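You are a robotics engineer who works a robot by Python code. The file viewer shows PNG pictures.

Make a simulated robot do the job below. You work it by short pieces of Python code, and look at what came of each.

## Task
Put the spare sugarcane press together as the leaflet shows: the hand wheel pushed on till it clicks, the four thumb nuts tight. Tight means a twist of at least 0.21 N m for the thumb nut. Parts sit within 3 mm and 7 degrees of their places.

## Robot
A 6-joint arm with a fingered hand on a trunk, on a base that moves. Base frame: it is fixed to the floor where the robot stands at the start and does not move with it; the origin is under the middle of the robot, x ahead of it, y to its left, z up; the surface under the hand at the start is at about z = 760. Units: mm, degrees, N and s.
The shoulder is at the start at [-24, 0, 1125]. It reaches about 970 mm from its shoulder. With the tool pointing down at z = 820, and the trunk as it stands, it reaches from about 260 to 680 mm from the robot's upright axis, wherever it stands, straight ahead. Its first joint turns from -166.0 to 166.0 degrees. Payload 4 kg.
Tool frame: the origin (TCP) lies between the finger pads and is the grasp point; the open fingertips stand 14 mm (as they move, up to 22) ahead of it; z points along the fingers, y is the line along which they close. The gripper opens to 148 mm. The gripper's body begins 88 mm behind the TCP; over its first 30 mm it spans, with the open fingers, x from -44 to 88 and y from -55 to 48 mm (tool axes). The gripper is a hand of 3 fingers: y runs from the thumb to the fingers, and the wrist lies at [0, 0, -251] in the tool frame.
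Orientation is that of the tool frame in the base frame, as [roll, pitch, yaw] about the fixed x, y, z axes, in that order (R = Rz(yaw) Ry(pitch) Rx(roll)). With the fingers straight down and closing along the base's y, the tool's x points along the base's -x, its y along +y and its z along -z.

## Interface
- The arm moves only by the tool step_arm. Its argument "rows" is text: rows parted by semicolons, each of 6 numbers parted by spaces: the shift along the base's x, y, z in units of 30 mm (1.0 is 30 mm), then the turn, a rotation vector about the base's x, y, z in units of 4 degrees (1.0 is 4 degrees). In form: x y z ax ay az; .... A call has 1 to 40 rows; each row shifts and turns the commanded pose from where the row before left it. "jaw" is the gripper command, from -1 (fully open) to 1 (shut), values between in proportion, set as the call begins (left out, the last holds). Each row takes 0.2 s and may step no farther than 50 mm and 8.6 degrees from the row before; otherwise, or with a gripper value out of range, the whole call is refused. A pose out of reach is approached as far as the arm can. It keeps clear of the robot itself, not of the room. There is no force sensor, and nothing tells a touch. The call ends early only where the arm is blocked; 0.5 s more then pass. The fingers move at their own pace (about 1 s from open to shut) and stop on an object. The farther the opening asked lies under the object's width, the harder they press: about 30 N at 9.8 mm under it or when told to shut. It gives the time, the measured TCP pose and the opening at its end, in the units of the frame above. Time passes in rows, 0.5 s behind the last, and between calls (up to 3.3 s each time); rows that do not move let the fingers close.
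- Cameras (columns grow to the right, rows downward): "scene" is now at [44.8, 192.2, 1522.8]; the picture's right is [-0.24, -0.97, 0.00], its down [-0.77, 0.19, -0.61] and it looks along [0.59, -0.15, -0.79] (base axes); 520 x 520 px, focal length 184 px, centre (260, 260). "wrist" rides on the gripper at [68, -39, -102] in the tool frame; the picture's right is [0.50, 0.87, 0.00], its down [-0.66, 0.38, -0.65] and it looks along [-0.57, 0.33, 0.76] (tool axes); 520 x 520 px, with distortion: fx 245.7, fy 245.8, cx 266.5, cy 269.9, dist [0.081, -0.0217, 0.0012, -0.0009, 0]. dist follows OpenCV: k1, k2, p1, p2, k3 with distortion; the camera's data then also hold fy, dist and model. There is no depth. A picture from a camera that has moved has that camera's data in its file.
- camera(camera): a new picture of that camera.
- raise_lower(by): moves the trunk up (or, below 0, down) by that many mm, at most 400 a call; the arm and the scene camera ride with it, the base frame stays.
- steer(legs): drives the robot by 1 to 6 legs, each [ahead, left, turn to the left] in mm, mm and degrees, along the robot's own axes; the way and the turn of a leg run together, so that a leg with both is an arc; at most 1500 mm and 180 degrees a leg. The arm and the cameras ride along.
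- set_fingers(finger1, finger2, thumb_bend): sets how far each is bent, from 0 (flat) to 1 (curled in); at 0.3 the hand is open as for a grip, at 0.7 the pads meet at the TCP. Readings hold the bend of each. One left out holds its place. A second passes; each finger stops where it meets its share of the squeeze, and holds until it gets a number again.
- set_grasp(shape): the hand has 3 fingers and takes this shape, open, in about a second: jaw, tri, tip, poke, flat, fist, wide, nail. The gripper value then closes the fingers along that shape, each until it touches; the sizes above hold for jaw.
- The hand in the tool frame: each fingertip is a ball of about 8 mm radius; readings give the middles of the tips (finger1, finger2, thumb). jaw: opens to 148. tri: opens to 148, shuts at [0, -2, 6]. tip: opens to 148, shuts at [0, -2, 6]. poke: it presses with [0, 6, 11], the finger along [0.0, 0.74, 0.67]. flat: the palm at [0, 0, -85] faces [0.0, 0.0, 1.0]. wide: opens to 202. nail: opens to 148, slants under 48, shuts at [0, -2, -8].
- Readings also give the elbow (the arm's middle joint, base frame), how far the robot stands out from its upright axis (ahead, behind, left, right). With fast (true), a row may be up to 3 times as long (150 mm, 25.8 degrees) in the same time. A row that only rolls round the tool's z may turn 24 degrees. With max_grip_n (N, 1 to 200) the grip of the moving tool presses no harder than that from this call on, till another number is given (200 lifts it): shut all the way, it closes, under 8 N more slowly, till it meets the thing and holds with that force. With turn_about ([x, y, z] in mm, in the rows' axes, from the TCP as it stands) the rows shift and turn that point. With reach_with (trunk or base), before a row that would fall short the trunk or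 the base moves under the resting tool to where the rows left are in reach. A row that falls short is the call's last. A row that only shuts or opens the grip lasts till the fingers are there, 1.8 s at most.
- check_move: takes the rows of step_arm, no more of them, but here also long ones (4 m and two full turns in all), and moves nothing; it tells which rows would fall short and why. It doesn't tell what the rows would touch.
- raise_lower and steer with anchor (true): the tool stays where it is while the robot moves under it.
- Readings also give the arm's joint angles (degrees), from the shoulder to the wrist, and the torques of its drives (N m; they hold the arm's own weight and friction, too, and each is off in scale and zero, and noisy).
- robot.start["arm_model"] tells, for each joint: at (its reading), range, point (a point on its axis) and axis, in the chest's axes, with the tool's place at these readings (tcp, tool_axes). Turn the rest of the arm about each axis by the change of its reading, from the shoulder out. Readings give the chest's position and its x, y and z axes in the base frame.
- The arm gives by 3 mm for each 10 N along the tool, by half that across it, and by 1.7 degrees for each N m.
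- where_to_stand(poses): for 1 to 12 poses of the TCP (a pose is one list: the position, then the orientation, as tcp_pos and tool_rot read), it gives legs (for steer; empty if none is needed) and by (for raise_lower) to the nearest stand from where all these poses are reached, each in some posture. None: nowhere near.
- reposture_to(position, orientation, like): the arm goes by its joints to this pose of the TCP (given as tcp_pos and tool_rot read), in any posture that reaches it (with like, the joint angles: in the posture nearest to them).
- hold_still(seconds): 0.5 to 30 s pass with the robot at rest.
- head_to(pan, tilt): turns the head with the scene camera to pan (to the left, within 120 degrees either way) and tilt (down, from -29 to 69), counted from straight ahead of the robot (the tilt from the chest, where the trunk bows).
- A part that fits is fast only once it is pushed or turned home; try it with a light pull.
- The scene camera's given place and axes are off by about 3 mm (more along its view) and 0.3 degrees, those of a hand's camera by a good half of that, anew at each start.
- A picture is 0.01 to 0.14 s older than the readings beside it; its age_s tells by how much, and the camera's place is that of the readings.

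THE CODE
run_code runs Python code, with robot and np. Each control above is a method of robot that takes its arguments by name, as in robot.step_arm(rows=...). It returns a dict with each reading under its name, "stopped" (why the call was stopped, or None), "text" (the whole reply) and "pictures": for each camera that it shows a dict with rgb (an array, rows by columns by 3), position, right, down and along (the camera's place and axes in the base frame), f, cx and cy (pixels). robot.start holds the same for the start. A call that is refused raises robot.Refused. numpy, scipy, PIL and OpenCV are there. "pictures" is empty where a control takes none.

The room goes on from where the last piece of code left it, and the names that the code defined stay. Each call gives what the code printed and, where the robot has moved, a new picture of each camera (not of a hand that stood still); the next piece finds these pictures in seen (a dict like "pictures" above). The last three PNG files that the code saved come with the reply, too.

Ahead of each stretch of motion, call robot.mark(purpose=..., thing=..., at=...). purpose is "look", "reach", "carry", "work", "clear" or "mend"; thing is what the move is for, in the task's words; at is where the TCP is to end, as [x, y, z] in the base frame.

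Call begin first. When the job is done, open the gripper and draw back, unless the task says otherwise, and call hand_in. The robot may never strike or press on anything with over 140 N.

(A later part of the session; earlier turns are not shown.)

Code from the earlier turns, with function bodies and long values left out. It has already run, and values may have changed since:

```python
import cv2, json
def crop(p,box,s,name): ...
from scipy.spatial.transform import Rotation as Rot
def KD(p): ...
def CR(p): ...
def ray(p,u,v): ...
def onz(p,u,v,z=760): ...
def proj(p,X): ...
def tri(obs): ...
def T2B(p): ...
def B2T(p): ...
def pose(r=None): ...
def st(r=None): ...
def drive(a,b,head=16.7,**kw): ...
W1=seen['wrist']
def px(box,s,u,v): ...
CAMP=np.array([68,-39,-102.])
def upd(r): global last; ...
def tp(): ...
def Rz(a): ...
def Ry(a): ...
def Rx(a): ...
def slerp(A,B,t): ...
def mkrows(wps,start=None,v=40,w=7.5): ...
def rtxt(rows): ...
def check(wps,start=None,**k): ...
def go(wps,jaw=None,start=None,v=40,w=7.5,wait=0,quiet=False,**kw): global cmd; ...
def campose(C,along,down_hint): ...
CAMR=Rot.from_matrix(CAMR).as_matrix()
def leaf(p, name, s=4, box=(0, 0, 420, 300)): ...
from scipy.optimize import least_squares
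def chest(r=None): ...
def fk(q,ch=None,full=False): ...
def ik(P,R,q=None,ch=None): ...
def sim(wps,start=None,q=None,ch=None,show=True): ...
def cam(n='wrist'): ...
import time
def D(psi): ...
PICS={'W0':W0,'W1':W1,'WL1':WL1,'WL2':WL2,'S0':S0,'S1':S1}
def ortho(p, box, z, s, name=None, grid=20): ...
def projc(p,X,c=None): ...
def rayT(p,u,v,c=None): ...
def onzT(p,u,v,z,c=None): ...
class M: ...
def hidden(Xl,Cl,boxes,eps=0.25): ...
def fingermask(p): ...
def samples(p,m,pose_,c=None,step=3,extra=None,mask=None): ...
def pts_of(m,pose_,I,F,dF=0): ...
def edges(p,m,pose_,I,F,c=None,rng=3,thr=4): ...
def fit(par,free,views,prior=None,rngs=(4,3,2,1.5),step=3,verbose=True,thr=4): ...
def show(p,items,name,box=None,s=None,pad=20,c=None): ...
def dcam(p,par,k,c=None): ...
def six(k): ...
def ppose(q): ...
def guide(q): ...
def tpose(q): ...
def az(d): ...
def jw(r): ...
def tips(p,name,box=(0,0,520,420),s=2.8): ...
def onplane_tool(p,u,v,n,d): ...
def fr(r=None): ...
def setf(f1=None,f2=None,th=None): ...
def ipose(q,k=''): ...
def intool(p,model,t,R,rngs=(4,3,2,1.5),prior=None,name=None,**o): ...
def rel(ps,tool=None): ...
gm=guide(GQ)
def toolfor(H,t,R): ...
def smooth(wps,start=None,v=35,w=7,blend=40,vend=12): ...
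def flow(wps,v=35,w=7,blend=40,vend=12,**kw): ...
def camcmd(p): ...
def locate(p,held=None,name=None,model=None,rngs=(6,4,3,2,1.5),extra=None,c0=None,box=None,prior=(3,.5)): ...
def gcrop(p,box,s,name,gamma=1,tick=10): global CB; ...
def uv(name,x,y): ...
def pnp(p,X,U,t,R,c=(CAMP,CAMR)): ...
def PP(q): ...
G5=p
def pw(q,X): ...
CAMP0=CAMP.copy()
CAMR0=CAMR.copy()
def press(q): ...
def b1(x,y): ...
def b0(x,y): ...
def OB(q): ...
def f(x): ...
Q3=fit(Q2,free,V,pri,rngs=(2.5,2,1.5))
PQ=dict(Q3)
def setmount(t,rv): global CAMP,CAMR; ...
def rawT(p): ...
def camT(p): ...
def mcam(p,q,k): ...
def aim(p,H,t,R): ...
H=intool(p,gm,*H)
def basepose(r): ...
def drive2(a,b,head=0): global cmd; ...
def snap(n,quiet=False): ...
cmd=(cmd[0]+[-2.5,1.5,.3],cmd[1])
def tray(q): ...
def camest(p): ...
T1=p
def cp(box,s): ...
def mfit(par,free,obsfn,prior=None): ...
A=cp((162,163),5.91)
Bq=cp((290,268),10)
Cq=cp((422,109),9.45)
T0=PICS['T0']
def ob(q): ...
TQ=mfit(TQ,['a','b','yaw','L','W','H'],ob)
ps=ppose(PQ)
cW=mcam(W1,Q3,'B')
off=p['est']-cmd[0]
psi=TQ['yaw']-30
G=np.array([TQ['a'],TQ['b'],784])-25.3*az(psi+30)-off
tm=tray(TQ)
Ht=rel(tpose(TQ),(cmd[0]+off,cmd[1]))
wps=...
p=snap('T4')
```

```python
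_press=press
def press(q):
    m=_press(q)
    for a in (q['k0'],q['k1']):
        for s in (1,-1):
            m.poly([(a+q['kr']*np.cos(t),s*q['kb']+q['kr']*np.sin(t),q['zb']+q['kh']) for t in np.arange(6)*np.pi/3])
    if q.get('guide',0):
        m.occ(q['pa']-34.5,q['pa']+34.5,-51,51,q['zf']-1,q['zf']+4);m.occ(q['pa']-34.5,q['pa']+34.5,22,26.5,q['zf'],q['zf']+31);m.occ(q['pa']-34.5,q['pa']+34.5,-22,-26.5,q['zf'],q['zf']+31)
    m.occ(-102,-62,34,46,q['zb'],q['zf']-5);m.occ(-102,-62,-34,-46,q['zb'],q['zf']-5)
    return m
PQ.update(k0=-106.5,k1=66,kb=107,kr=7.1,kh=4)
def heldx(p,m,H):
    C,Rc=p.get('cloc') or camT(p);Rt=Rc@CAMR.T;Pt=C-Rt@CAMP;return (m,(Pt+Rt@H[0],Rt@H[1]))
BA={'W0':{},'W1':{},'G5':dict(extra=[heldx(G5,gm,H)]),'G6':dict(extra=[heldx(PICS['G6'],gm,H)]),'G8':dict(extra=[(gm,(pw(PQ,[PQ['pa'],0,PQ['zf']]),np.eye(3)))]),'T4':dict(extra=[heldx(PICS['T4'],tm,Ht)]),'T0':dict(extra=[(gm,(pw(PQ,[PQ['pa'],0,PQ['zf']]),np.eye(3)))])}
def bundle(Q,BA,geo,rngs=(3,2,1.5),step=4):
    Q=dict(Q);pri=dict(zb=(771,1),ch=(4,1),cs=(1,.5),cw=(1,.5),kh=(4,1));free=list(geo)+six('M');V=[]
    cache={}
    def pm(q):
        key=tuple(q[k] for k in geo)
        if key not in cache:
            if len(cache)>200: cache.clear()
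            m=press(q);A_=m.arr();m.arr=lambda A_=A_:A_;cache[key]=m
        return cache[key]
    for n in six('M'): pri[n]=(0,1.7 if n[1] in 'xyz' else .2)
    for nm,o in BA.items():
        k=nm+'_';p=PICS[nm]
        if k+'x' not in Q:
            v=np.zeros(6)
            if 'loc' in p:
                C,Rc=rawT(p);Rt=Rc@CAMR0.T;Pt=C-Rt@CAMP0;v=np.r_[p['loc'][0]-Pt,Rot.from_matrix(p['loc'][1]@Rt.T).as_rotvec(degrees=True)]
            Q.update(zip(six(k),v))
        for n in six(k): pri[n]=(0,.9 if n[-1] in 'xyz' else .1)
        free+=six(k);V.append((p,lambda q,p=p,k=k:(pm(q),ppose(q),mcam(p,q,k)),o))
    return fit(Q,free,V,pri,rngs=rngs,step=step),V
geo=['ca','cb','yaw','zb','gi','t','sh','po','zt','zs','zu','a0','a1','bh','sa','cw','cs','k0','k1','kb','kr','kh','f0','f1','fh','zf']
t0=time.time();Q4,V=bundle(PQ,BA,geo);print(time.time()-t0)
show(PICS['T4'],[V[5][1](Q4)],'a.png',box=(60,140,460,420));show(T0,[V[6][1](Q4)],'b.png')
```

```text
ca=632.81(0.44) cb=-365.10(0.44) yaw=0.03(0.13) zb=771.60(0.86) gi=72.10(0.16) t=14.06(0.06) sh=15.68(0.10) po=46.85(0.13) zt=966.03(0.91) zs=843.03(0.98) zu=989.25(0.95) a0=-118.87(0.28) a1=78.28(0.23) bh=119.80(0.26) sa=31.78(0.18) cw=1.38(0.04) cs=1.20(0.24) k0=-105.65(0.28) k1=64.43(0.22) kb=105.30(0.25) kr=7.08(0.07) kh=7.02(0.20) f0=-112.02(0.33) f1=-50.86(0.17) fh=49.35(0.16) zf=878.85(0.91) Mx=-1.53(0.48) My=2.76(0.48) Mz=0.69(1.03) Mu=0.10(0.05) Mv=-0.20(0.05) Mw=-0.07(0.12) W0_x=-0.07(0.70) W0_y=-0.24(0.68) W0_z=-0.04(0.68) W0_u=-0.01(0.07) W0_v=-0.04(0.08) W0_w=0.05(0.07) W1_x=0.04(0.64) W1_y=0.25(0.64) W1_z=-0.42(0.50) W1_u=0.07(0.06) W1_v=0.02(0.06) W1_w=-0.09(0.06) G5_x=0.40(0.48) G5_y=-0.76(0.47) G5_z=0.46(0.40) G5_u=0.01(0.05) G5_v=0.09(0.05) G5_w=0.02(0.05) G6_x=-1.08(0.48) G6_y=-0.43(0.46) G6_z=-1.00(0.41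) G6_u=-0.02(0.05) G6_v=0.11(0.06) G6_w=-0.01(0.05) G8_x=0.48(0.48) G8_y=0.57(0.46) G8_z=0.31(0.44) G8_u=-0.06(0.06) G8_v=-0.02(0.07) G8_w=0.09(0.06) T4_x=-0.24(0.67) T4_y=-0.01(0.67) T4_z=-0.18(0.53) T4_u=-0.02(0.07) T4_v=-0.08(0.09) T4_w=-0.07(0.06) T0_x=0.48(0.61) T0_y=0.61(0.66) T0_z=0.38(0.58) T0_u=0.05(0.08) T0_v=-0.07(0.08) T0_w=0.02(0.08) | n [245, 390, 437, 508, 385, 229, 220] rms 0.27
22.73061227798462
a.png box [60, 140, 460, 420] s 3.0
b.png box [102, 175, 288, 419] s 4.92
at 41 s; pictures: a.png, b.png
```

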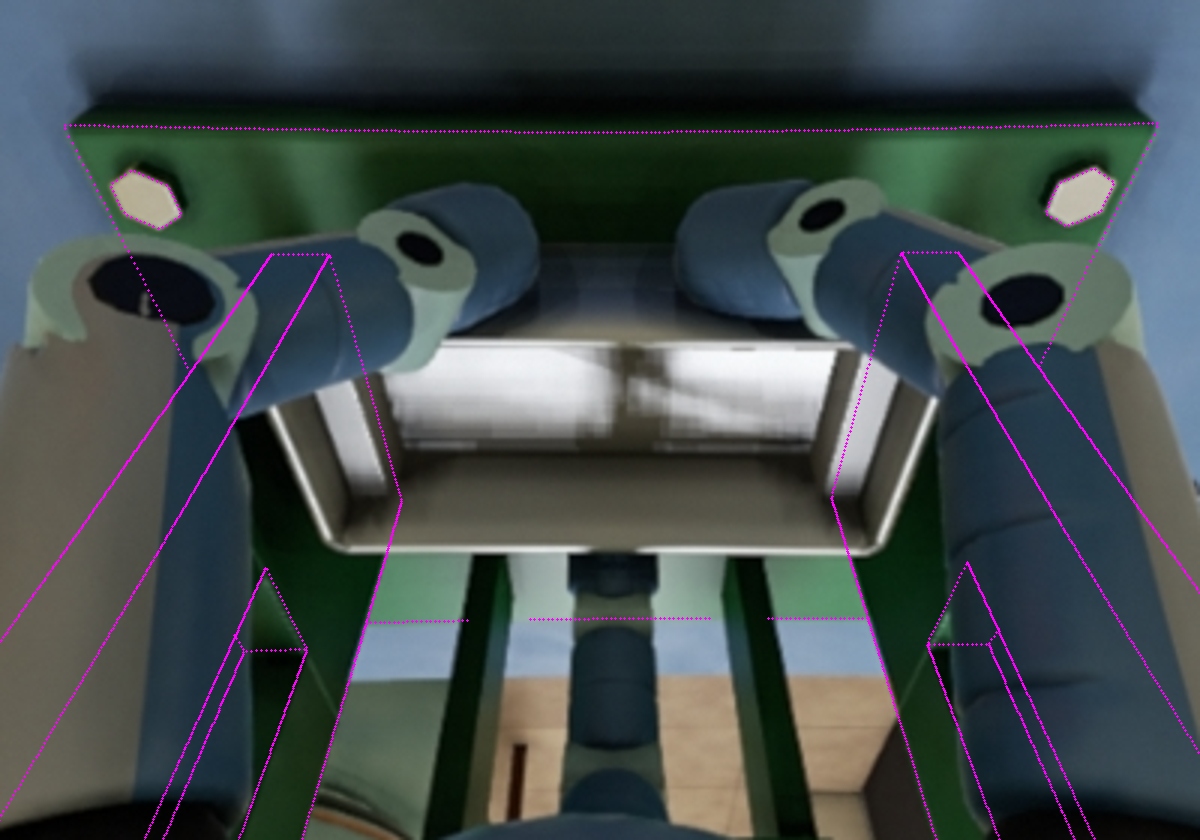

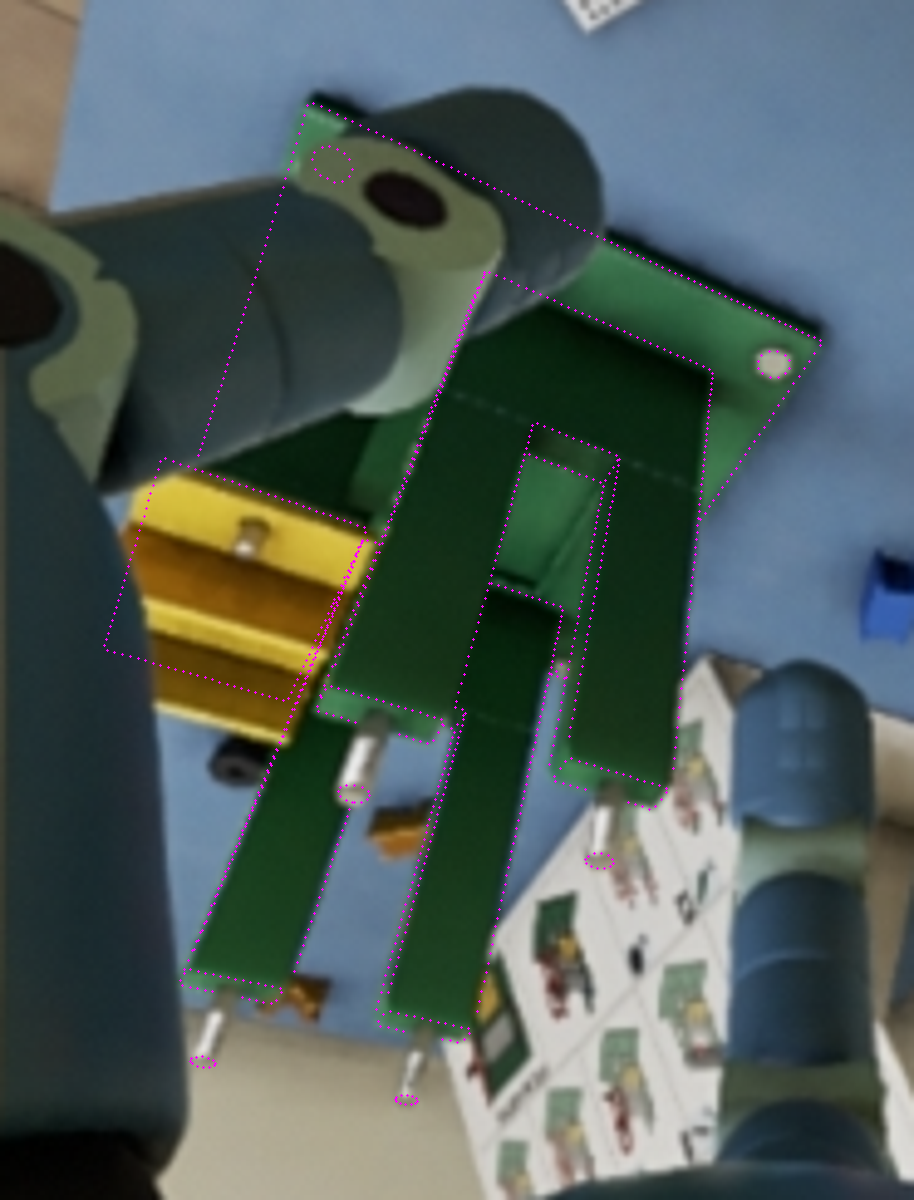

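```python
PQ={k:v for k,v in Q4.items()};PQ['guide']=1
setmount(np.array([-1.5,2.8,.6]),[.1,-.2,-.05])
p=PICS['T4']
gcrop(p,(140,205,390,335),5.6,'a.png');gcrop(PICS['T3'],(140,205,390,335),5.6,'b.png',.7)
```

```text
at 41 s; pictures: a.png, b.png
```

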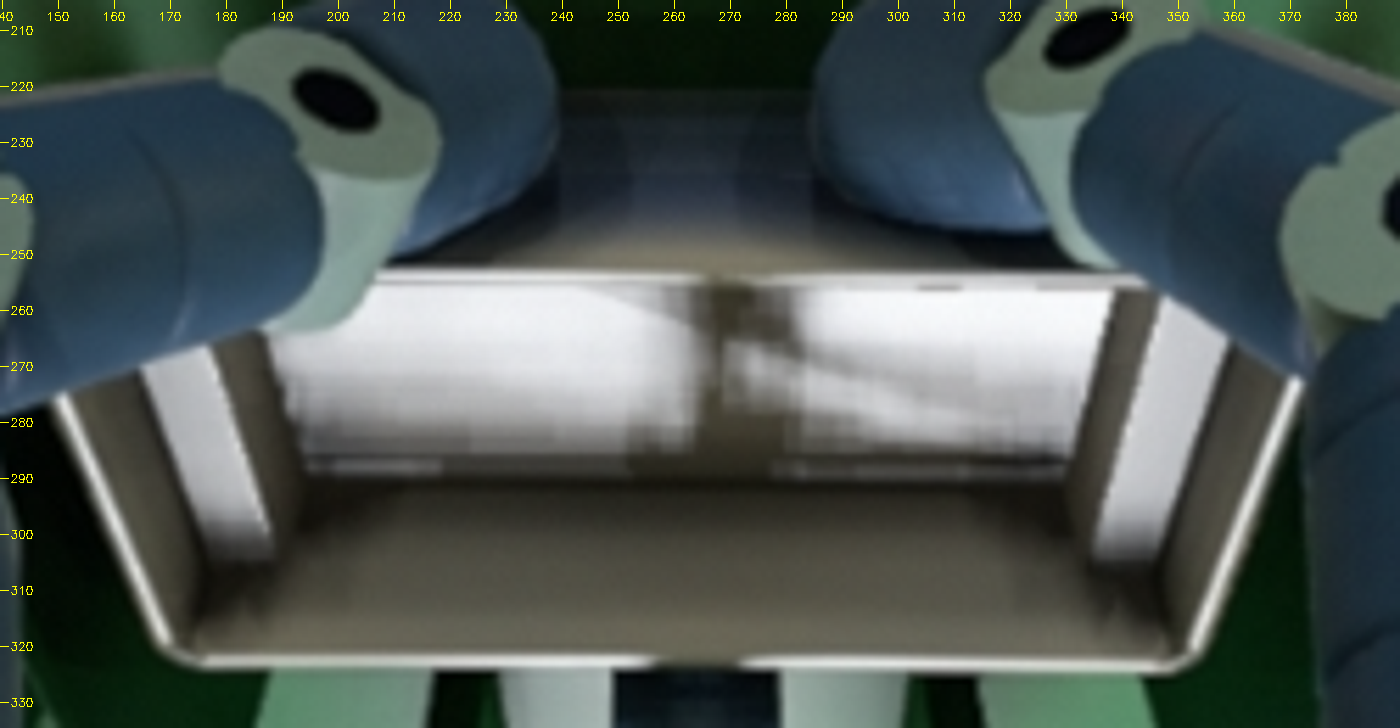

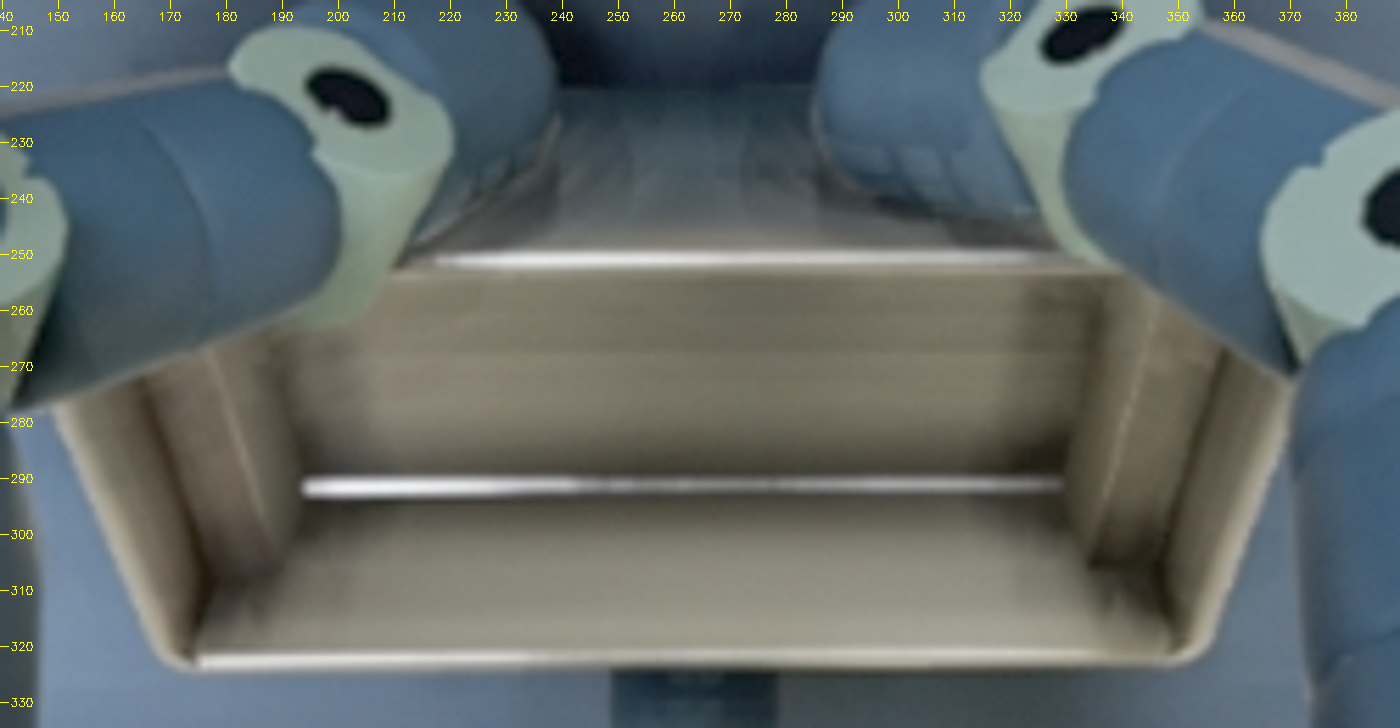

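```python
A=cp((140,205),5.6)
def trayobs(p,c,ps,q,pts):
    t,R=ps;w=lambda *x: R@np.array(x,float)+t
    W=q['W']-1.;L=q['L']-1.;H_=q['H']
    nr,nl,fl,frr=w(-W,-L,H_),w(-W,L,H_),w(W,L,H_),w(W,-L,H_)
    E=[(nr,nl),(frr,fl),(nr,frr),(nl,fl),(w(-W-1,-L,.5),w(-W-1,L,.5))]
    return [(p,c,E[i//2],A(*u)) for i,u in enumerate(pts)]
T3=PICS['T3'];T4=PICS['T4']
p3=[(450,264),(1030,262),(220,662),(1150,655),(66,420),(158,635),(1282,400),(1205,625),(600,86),(780,84)]
p4=[(400,276),(1120,281),(220,661),(1150,665),(66,410),(158,632),(1292,392),(1198,642),(600,90),(780,91)]
TQ3=mfit(TQ,['a','b','yaw','L','W','H'],lambda q:trayobs(T3,camest(T3),tpose(q),q,p3),prior=dict(H=1))
C,Rc=camest(T3);Rt=Rc@CAMR.T;Ht=rel(tpose(TQ3),(C-Rt@CAMP,Rt));print(Ht[0])
q=dict(zip('xyzuvw',list(Ht[0])+[0,0,0]))
q=mfit(q,list('xyzuvw'),lambda q:trayobs(T4,(CAMP,CAMR),(ipose(q)[0],ipose(q)[1]@Ht[1]),TQ3,p4),prior=dict(u=2,v=2,w=2))
Ht=(ipose(q)[0],ipose(q)[1]@Ht[1]);tm=tray(TQ3)
locate(T4,(tm,Ht),rngs=(3,2,1.5),prior=(1,.15))
Pg,Rg=aim(T4,Ht,(0,0,PQ['zb']),Rz(180));print(Pg,Rot.from_matrix(Rg).as_euler('xyz',degrees=True))
```

```text
a=945.46 b=32.93 yaw=1.14 L=57.92 W=28.43 H=29.06 res [ 0.   0.4  0.  -0.   0.  -0.   0.2 -0.2 -0.2 -0.3]
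[-21.2  10.   23.5]
x=-21.34 y=10.38 z=23.20 u=0.20 v=1.23 w=0.58 res [ 0.2  0.4  0.4  0.2 -0.4  0.1  0.4 -0.1 -0.5 -0.5]
Ax=-1.10(0.19) Ay=0.35(0.32) Az=0.09(0.22) Au=-0.10(0.07) Av=-0.32(0.07) Aw=-0.04(0.05) | n [300] rms 0.31
tool [ 700.9 -363.9  835.1] tool-cmd [0.88, 1.14, 0.11] [-0.71, -0.44, 0.17]
held rel press [44.57, 2.54, 811.71] [0.92, 1.43, 179.91]
[ 656.  -367.9  794.3] [-179.9    1.7  -29.9]
at 41 s; pictures: none, as the robot has not moved
```

```python
r=go([(Pg+[22,0,28],Rg,14),(Pg+[5,0,14],Rg,12),(Pg+[0,0,7],Rg,6)],start=cmd)
p=snap('T5');print(fr())
locate(p,(tm,Ht),'a.png',rngs=(4,3,2,1.5),prior=(1,.15),box=(20,90,500,420));
```

```text
t 42.5 tcpT [ 657.9 -366.9  802.2] rotT [179.8   1.4 -29.9] w 22.8 J [31.3, 41.4, 0.0, 106.5, 8.1, 27.3, 81.5] base [ 273.1 -116.7] 17.0 chest [ 220.4 -114.4 1129.1] [-275.0, 42.0]
  err [1.9 1.  0.9] [-0.4 -0.1 -0. ]
T5 cam-cmd [2.2 0.5 1.8] [-0.26, -0.26, 0.06] read-cmd [1.9 1.  0.9] fk-cmd [2.5 0.  1.1] mean [1.9 0.5 1.3]
[[20.2  4.2]
 [59.2  6. ]
 [24.1  5.4]]
Ax=0.54(0.07) Ay=0.87(0.11) Az=-0.54(0.08) Au=-0.21(0.03) Av=0.17(0.04) Aw=0.01(0.03) | n [714] rms 0.38
tool [ 658.5 -366.9  802.8] tool-cmd [2.45, 1.02, 1.53] [-0.48, -0.09, 0.07]
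held rel press [1.44, 0.02, 780.17] [-0.24, -0.35, 179.9]
a.png box [20, 90, 500, 420] s 2.5
at 43 s; pictures: scene, wrist, a.png
```

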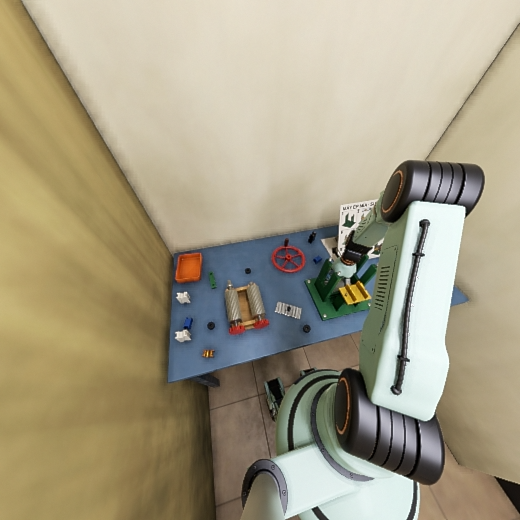

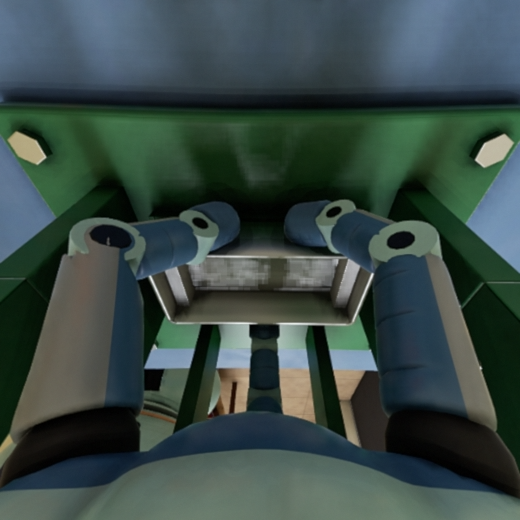

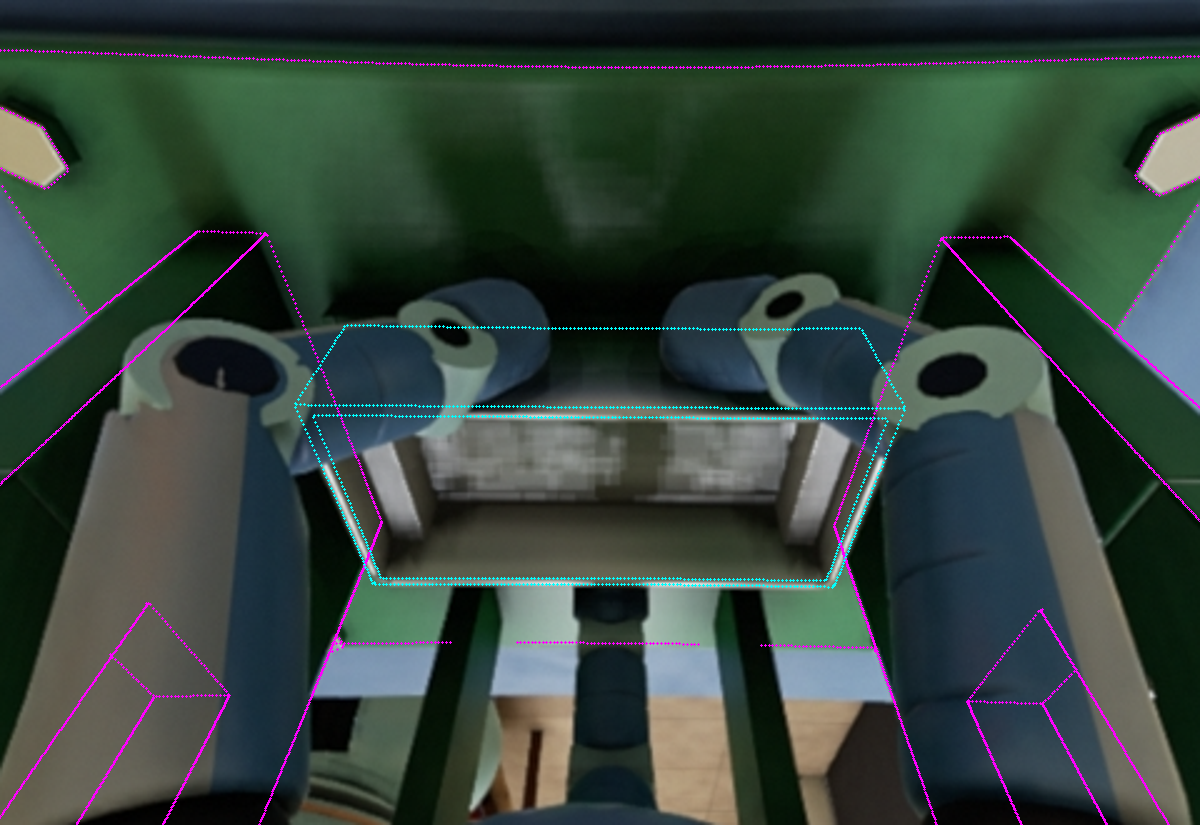

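```python
P=cmd[0]
r=go([(P+[-1.4,0,-2],None),(P+[-1.4,0,-8.8],None,3.5)],start=cmd)
p=snap('T6');print(fr())
locate(p,(tm,Ht),'a.png',rngs=(4,3,2,1.5),prior=(1,.15),box=(100,170,420,370));
gcrop(p,(140,205,390,335),5.6,'b.png',.6)
```

```text
t 43.6 tcpT [ 656.3 -367.1  795.4] rotT [179.8   1.5 -29.9] w 22.6 J [31.3, 42.2, 0.0, 106.4, 8.3, 26.6, 81.3] base [ 273.  -116.7] 17.0 chest [ 220.2 -114.2 1129.2] [-275.0, 42.0]
  err [1.7 0.8 2.9] [-0.3 -0.  -0. ]
T6 cam-cmd [2.4 1.2 4.6] [-0.33, -0.12, 0.08] read-cmd [1.7 0.8 2.9] fk-cmd [3.  0.1 3.7] mean [2.  0.7 3.8]
[[21.7  4.4]
 [59.4  6.1]
 [23.2  5.1]]
Ax=-0.66(0.08) Ay=0.53(0.13) Az=-1.69(0.10) Au=-0.21(0.04) Av=-0.16(0.05) Aw=0.02(0.03) | n [567] rms 0.28
tool [ 656.6 -366.5  795.2] tool-cmd [1.98, 1.37, 2.72] [-0.54, -0.28, 0.1]
held rel press [-0.35, 0.32, 772.48] [-0.17, -0.15, 179.93]
a.png box [100, 170, 420, 370] s 3.75
at 44 s; pictures: scene, wrist, a.png, b.png
```

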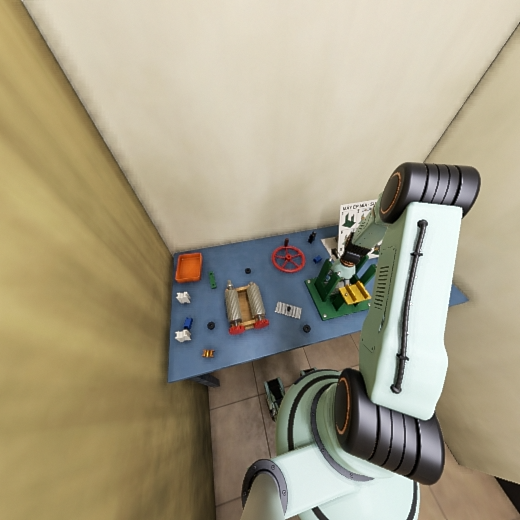

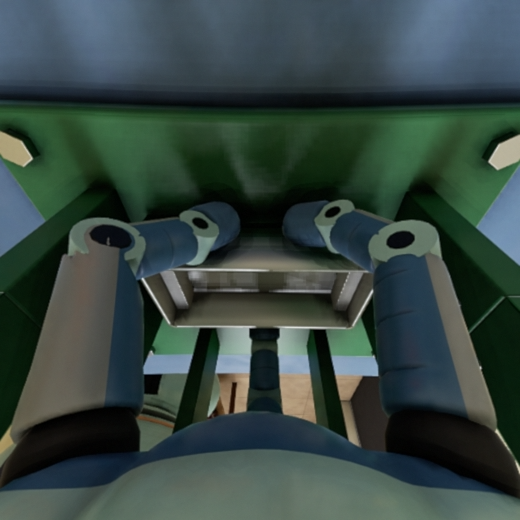

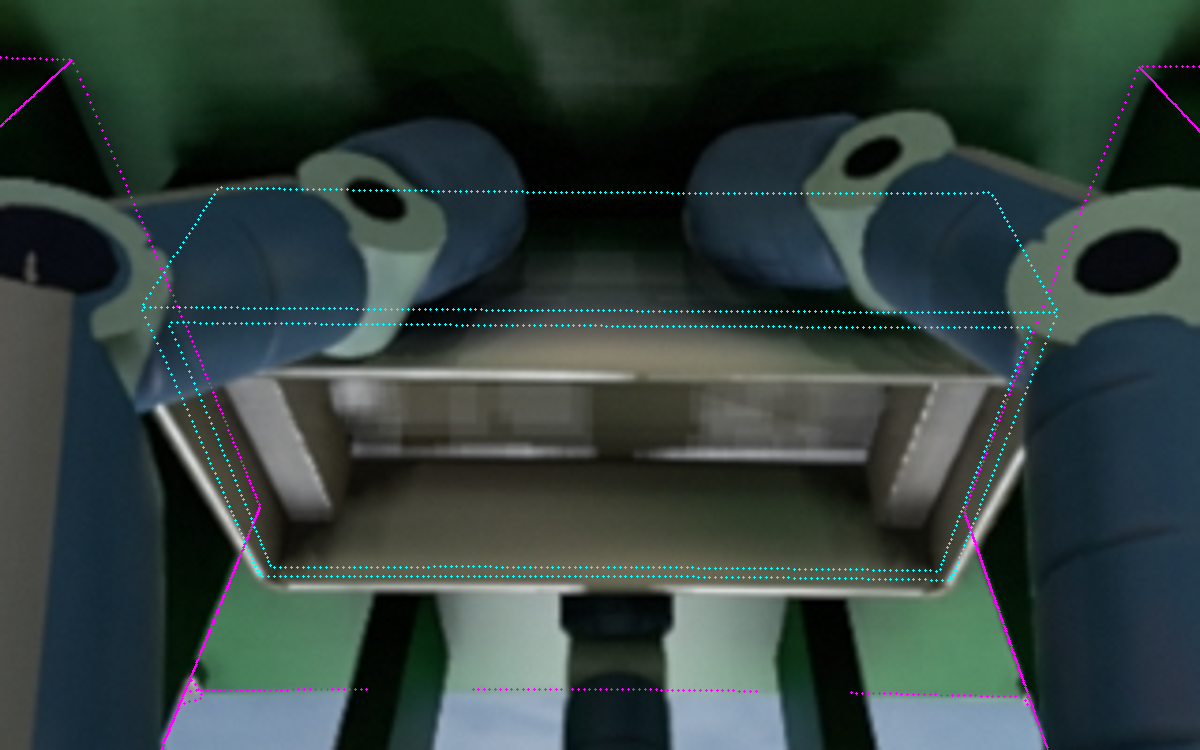

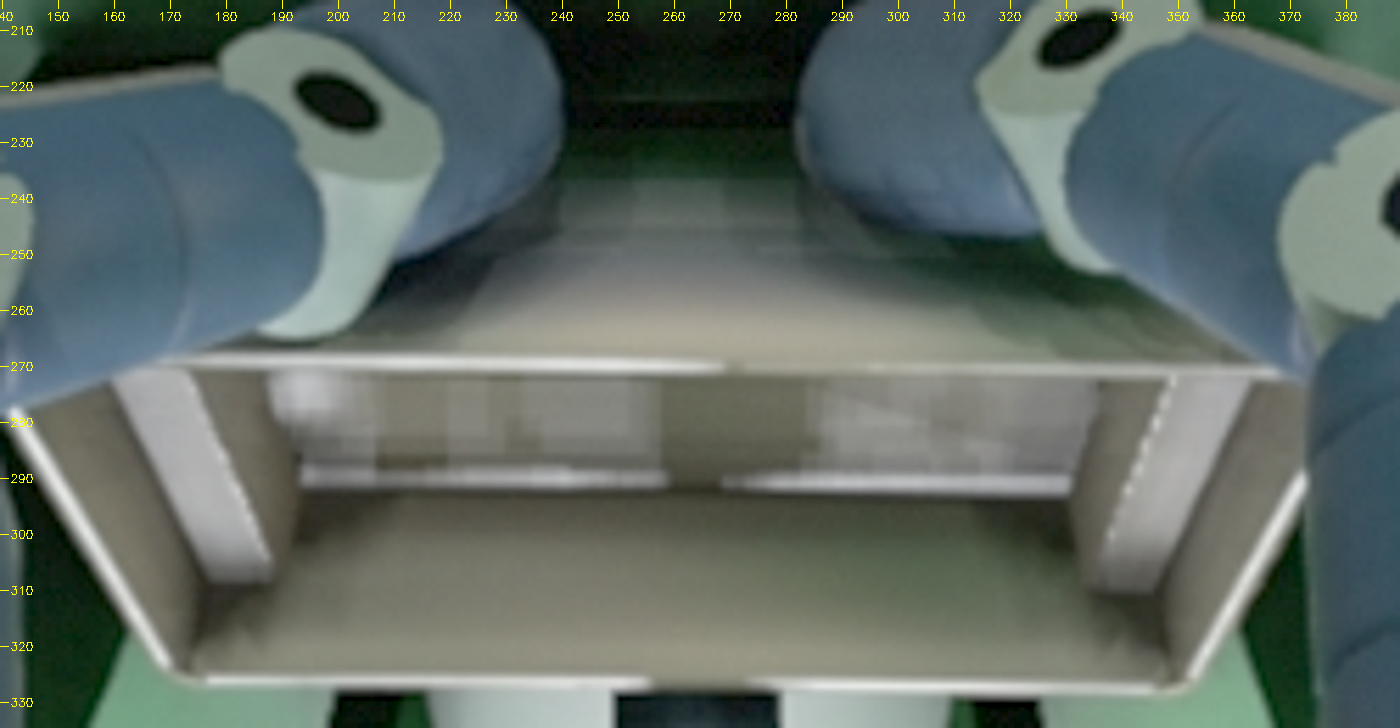

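```python
T6=p
p6=[(200,358),(1250,372),(220,681),(1150,688),(22,420),(168,660),(1298,490),(1190,670),(620,128),(760,129)]
q=dict(zip('xyzuvw',list(Ht[0])+[0,0,0]))
q=mfit(q,list('xyzuvw'),lambda q:trayobs(T6,(CAMP,CAMR),(ipose(q)[0],ipose(q)[1]@Ht[1]),TQ3,p6),prior=dict(u=20,v=20,w=20))
H6=(ipose(q)[0],ipose(q)[1]@Ht[1])
locate(T6,(tm,H6),rngs=(3,2,1.5),prior=(1,.15))
t,R=T6['hp']
for x in [(-28.4,58,0),(-28.4,-58,0),(28.4,58,0),(28.4,-58,0)]: print(R@np.array(x)+t-ppose(PQ)[0])
gcrop(PICS['G5'],(300,80,420,230),8,'a.png',.7);gcrop(PICS['G6'],(270,100,370,230),8,'b.png',.6);gcrop(T6,(120,180,420,260),4.6,'c.png',.35)
```

```text
x=-20.22 y=10.23 z=18.54 u=3.90 v=6.45 w=0.65 res [ 0.1  0.3  0.9  0.6  0.  -0.7  0.   0.6 -0.5 -0.7]
Ax=0.47(0.09) Ay=-0.51(0.15) Az=-1.98(0.10) Au=0.03(0.04) Av=0.33(0.06) Aw=0.04(0.03) | n [581] rms 0.29
tool [ 656.9 -367.2  795.6] tool-cmd [2.26, 0.71, 3.11] [-0.31, 0.2, 0.11]
held rel press [0.91, -0.73, 777.7] [-0.62, 6.89, 179.2]
[ 28.4 -59.1 780.5]
[ 29.8  56.9 781.7]
[-28.  -58.3 773.7]
[-26.6  57.6 774.9]
at 44 s; pictures: a.png, b.png, c.png
```

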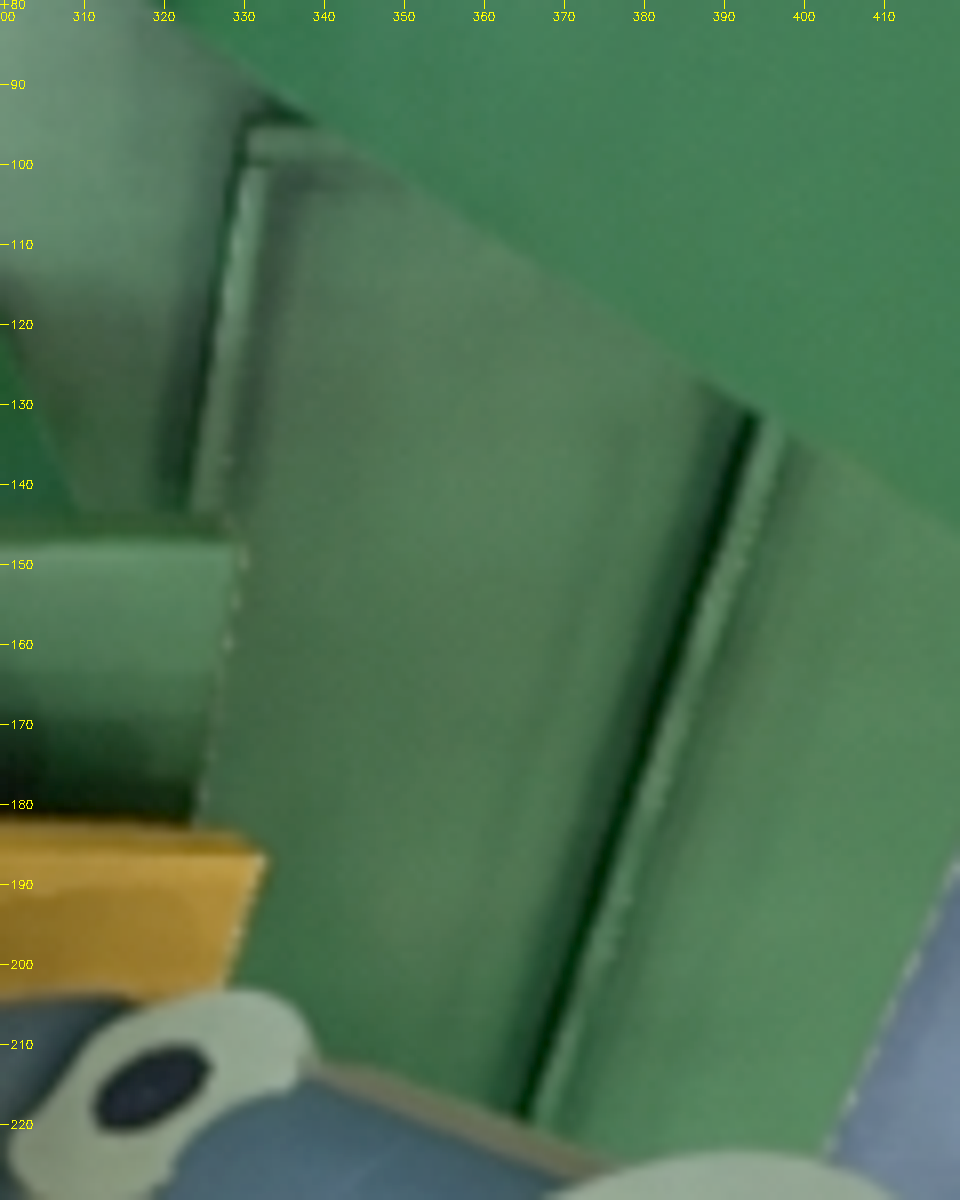

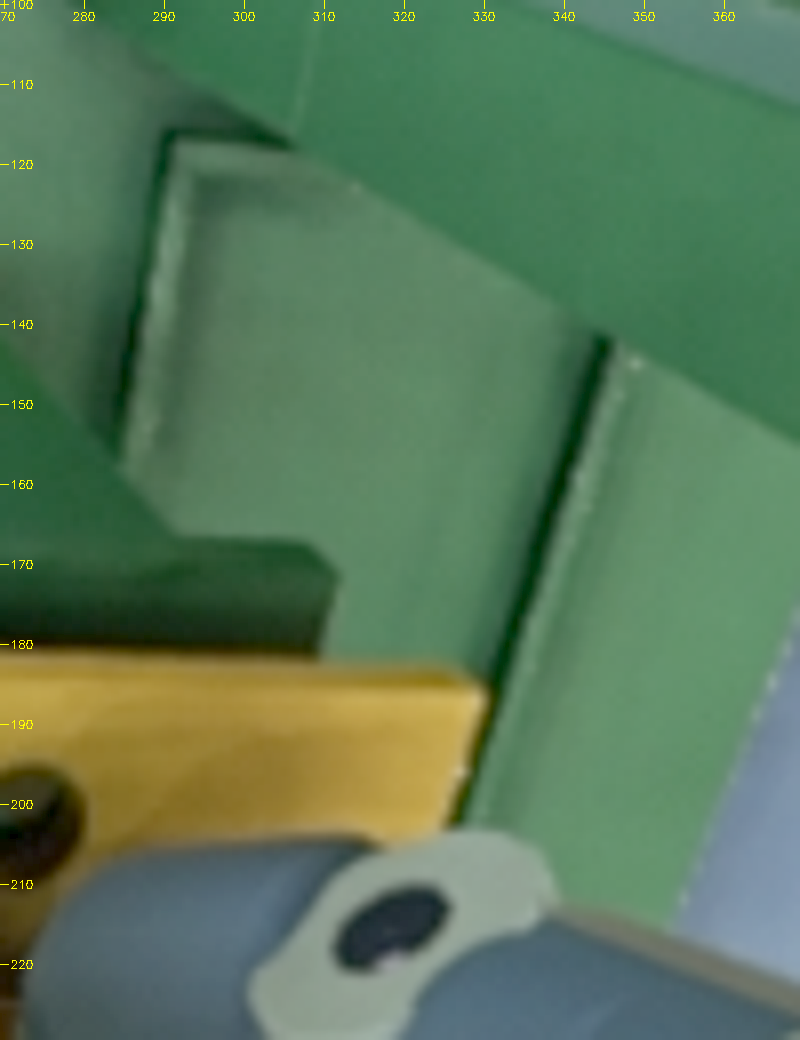

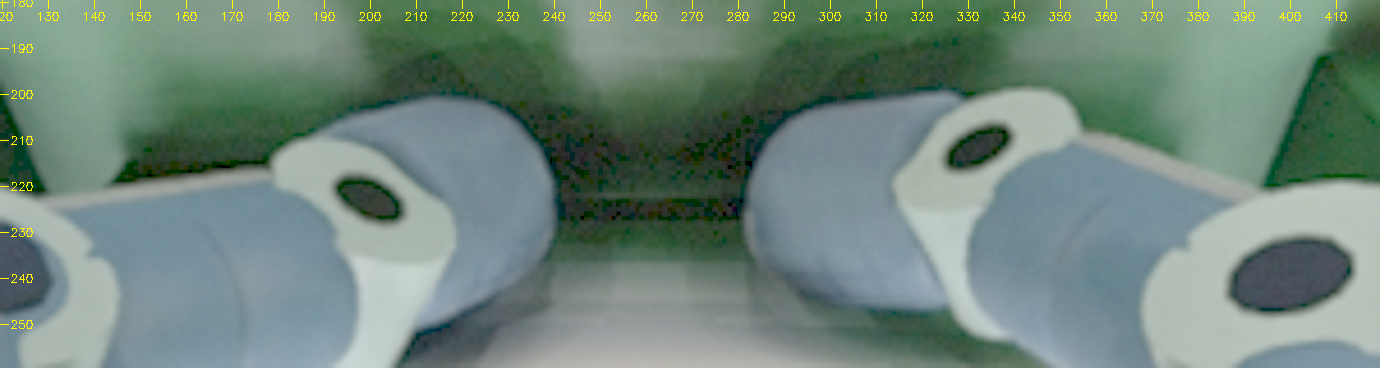

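```python
O=ppose(PQ)[0]
c5=mcam(G5,Q4,'G5_');c6=mcam(PICS['G6'],Q4,'G6_');c1=mcam(W1,Q4,'W1_')
a5=cp((300,80),8);a6=cp((270,100),8)
for z in (774,776,778):
    print(z,'G5 rear in/out',[(onzT(G5,*a5(*x),z,c5)-O)[0].round(1) for x in [(645,770),(672,775)]],'front out/in',[(onzT(G5,*a5(*x),z,c5)-O)[0].round(1) for x in [(218,330),(247,330)]],
     'G6',[(onzT(PICS['G6'],*a6(*x),z,c6)-O)[0].round(1) for x in [(547,550),(570,555),(143,330),(168,330)]],'T6',[(onzT(T6,260,v,z,T6['cloc'])-O)[0].round(1) for v in (222,227.5)],'left end',[(onzT(G5,*a5(300,y),z,c5)-O)[1].round(1) for y in (128,165)])
print('foot',(onzT(G5,*a5(625,770),771.6,c5)-O),(onzT(PICS['G6'],*a6(527,550),771.6,c6)-O))
ortho_=lambda p,c,box,z,s: cv2.remap(p['rgb'],*np.moveaxis(projc(p,np.stack(np.broadcast_arrays(np.arange(box[1],box[0],-1/s)[:,None],np.arange(box[3],box[2],-1/s)[None,:],np.array(float(z))),-1).reshape(-1,3),c).reshape(len(np.arange(box[1],box[0],-1/s)),-1,2).astype(np.float32),-1,0).copy(),cv2.INTER_CUBIC)
im=ortho_(W1,c1,(O[0]-40,O[0]+40,O[1]-70,O[1]+70),776,10).astype(float)[...,1]
pr=im[:,300:1100].mean(1);print([(40-i/10,int(pr[i])) for i in list(range(40,140,5))+list(range(660,760,5))])
pr=im[200:600].mean(0);print([(70-i/10,int(pr[i])) for i in list(range(50,150,5))+list(range(1250,1350,5))])
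```

```text
774 G5 rear in/out [np.float64(32.2), np.float64(35.9)] front out/in [np.float64(-32.1), np.float64(-28.8)] G6 [np.float64(32.8), np.float64(36.6), np.float64(-31.3), np.float64(-28.1)] T6 [np.float64(28.1), np.float64(24.5)] left end [np.float64(61.0), np.float64(57.9)]
776 G5 rear in/out [np.float64(31.3), np.float64(34.9)] front out/in [np.float64(-32.5), np.float64(-29.3)] G6 [np.float64(31.6), np.float64(35.3), np.float64(-32.0), np.float64(-28.8)] T6 [np.float64(29.3), np.float64(25.8)] left end [np.float64(61.3), np.float64(58.2)]
778 G5 rear in/out [np.float64(30.4), np.float64(34.0)] front out/in [np.float64(-33.0), np.float64(-29.8)] G6 [np.float64(30.3), np.float64(34.0), np.float64(-32.8), np.float64(-29.6)] T6 [np.float64(30.6), np.float64(27.1)] left end [np.float64(61.5), np.float64(58.4)]
foot [ 30.8  -6.6 771.6] [ 31.2  17.6 771.6]
[(36.0, 68), (35.5, 66), (35.0, 65), (34.5, 67), (34.0, 72), (33.5, 79), (33.0, 88), (32.5, 95), (32.0, 98), (31.5, 95), (31.0, 86), (30.5, 74), (30.0, 64), (29.5, 59), (29.0, 60), (28.5, 64), (28.0, 68), (27.5, 72), (27.0, 75), (26.5, 79), (-26.0, 96), (-26.5, 93), (-27.0, 89), (-27.5, 85), (-28.0, 81), (-28.5, 78), (-29.0, 75), (-29.5, 75), (-30.0, 77), (-30.5, 83), (-31.0, 92), (-31.5, 98), (-32.0, 99), (-32.5, 94), (-33.0, 84), (-33.5, 73), (-34.0, 66), (-34.5, 63), (-35.0, 64), (-35.5, 66)]
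[(65.0, 46), (64.5, 47), (64.0, 50), (63.5, 54), (63.0, 60), (62.5, 66), (62.0, 71), (61.5, 73), (61.0, 71), (60.5, 66), (60.0, 59), (59.5, 54), (59.0, 54), (58.5, 59), (58.0, 65), (57.5, 72), (57.0, 76), (56.5, 79), (56.0, 81), (55.5, 83), (-55.0, 89), (-55.5, 87), (-56.0, 84), (-56.5, 83), (-57.0, 82), (-57.5, 79), (-58.0, 76), (-58.5, 72), (-59.0, 68), (-59.5, 69), (-60.0, 73), (-60.5, 79), (-61.0, 82), (-61.5, 79), (-62.0, 72), (-62.5, 65), (-63.0, 60), (-63.5, 58), (-64.0, 58), (-64.5, 58)]
at 44 s; pictures: none, as the robot has not moved
```

```python
robot.mark(purpose='mend',thing='juice tray',at=T2B(cmd[0]+[0,0,-3]).tolist())
P,R=cmd
P1=P+[-2.6,0.5,1.2]
piv=O+[-29.5,0,774]-[2.2,.7,1.5]
def about(P,R,piv,Rr): return piv+Rr@(P-piv),Rr@R
P2,R2=about(P1,R,piv,Ry(5.5));print(P1,P2)
r=go([(P1,R),(P2,R2)],start=cmd,w=2.5)
p=snap('T7');print(fr())
locate(p,(tm,H6),'a.png',rngs=(4,3,2,1.5),prior=(1,.15),box=(100,170,420,370));
gcrop(p,(140,205,390,335),5.6,'b.png',.6)
```

```text
[ 652.  -367.4  793.7] [ 653.8 -367.4  788.7]
t 44.9 tcpT [ 656.9 -368.   795.4] rotT [176.8   5.3 -29.9] w 27.0 J [29.8, 43.7, 0.0, 102.6, 1.2, 32.3, 88.9] base [ 273.  -116.7] 17.0 chest [ 218.1 -114.5 1128.2] [-275.0, 42.0]
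  err [ 3.1 -0.6  6.7] [-1.  -0.7  0.2]
T7 cam-cmd [ 3.7 -0.8  8.1] [-0.93, -0.9, 0.39] read-cmd [ 3.1 -0.6  6.7] fk-cmd [ 3.  -1.4  6.4] mean [ 2.9 -0.9  7.1]
[[23.2  4.6]
 [60.1  6. ]
 [26.   6.5]]
Ax=0.51(0.10) Ay=0.46(0.16) Az=-0.65(0.11) Au=0.02(0.04) Av=0.13(0.06) Aw=0.06(0.03) | n [549] rms 0.29
tool [ 657.8 -367.8  796.3] tool-cmd [4.01, -0.44, 7.64] [-0.91, -0.77, 0.45]
held rel press [0.5, -1.67, 780.32] [0.05, 2.37, 179.54]
a.png box [100, 170, 420, 370] s 3.75
at 45 s; pictures: scene, wrist, a.png, b.png
```

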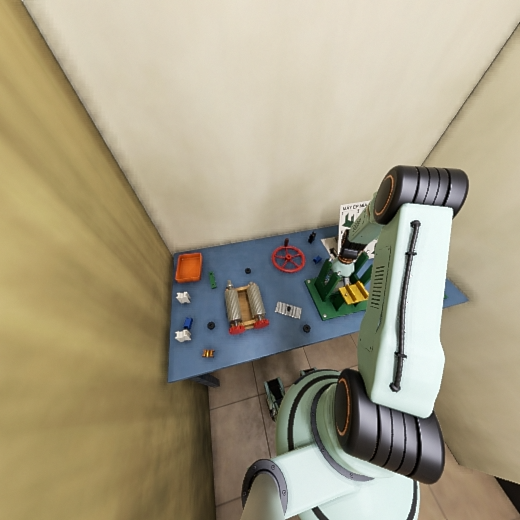

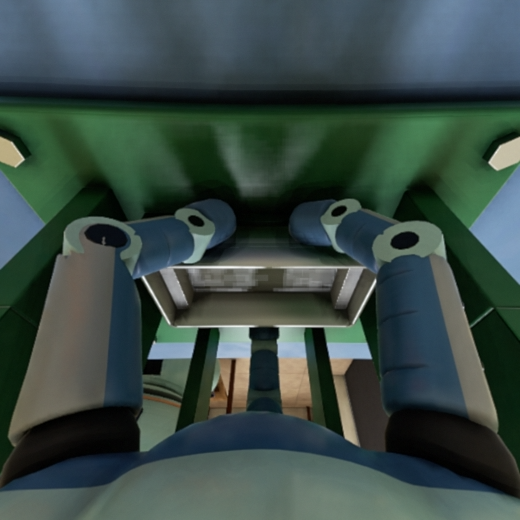

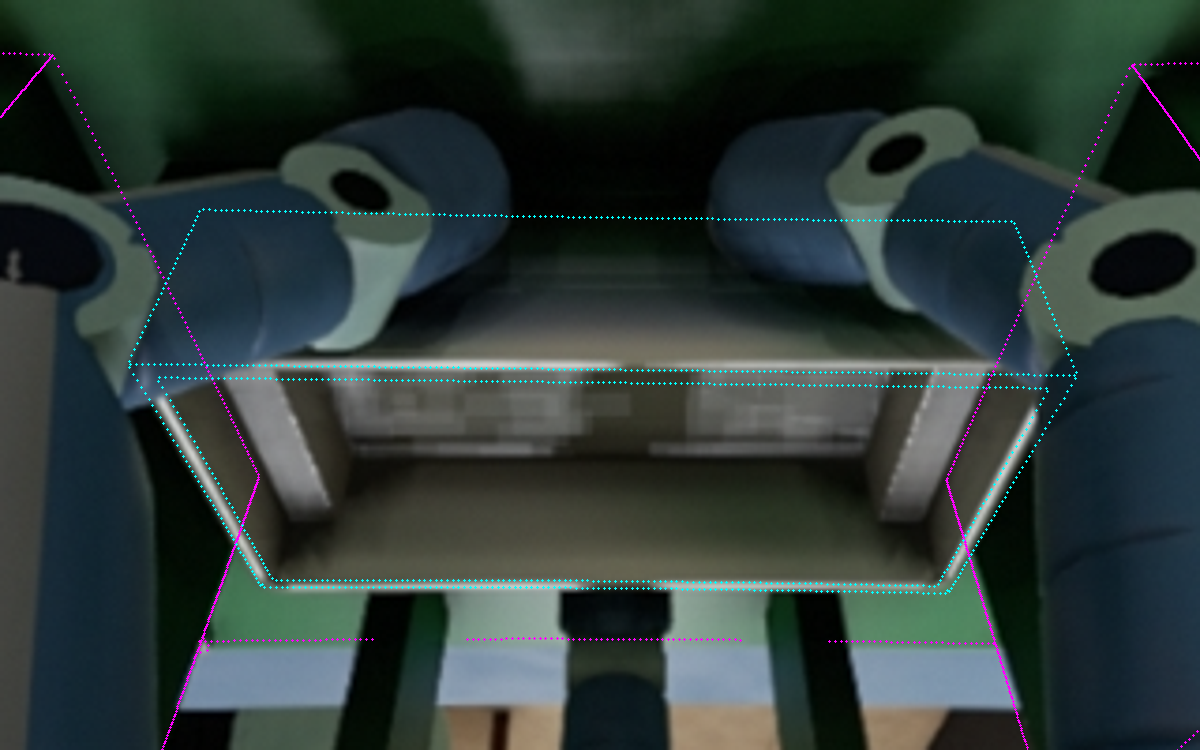

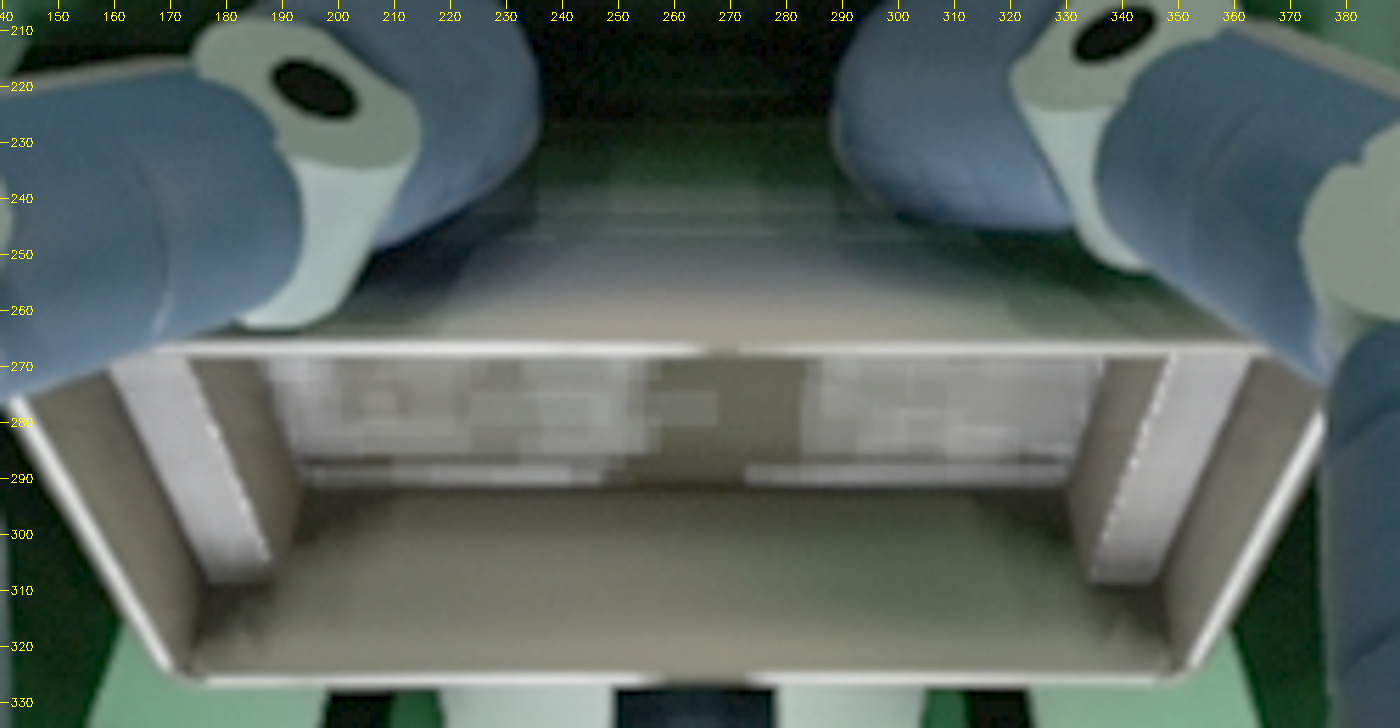

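```python
P,R=cmd
r=go([(P+[1.5,0,9],R,5)],start=cmd)
def snapn(n,k=6):
    p=snap(n);acc=p['rgb'].astype(float)
    for i in range(k-1): acc+=cam()['rgb']
    p['rgb']=(acc/k).round().astype(np.uint8);return p
p=snapn('T8');print(fr())
locate(p,(tm,H6),'a.png',rngs=(4,3,2,1.5),prior=(1,.15),box=(0,80,520,420));
gcrop(p,(140,205,390,335),5.6,'b.png',.6);gcrop(p,(110,170,420,260),4.6,'c.png',.35)
```

```text
t 45.9 tcpT [ 656.  -366.8  797.8] rotT [177.1   6.  -30.1] w 28.2 J [29.9, 43.6, 0.0, 102.3, 1.7, 33.6, 88.6] base [ 273.  -116.7] 17.0 chest [ 218.8 -115.  1129.6] [-275.0, 42.0]
  err [0.7 0.6 0.1] [-0.4 -0.3  0. ]
T8 cam-cmd [1.5 1.6 1.5] [-0.22, -0.35, 0.12] read-cmd [0.7 0.6 0.1] fk-cmd [ 0.3 -0.2  0.6] mean [0.5 0.7 0.7]
[[24.1  5.6]
 [58.7  6. ]
 [26.   6.5]]
Ax=0.53(0.07) Ay=0.69(0.11) Az=-0.86(0.10) Au=-0.31(0.03) Av=-0.10(0.05) Aw=0.01(0.03) | n [662] rms 0.39
tool [ 657.5 -365.6  798.1] tool-cmd [2.17, 1.78, 0.43] [-0.53, -0.45, 0.14]
held rel press [0.08, 0.79, 782.26] [-0.32, 2.04, 179.21]
a.png box [0, 80, 520, 420] s 2.31
at 46 s; pictures: scene, wrist, a.png, b.png, c.png
```

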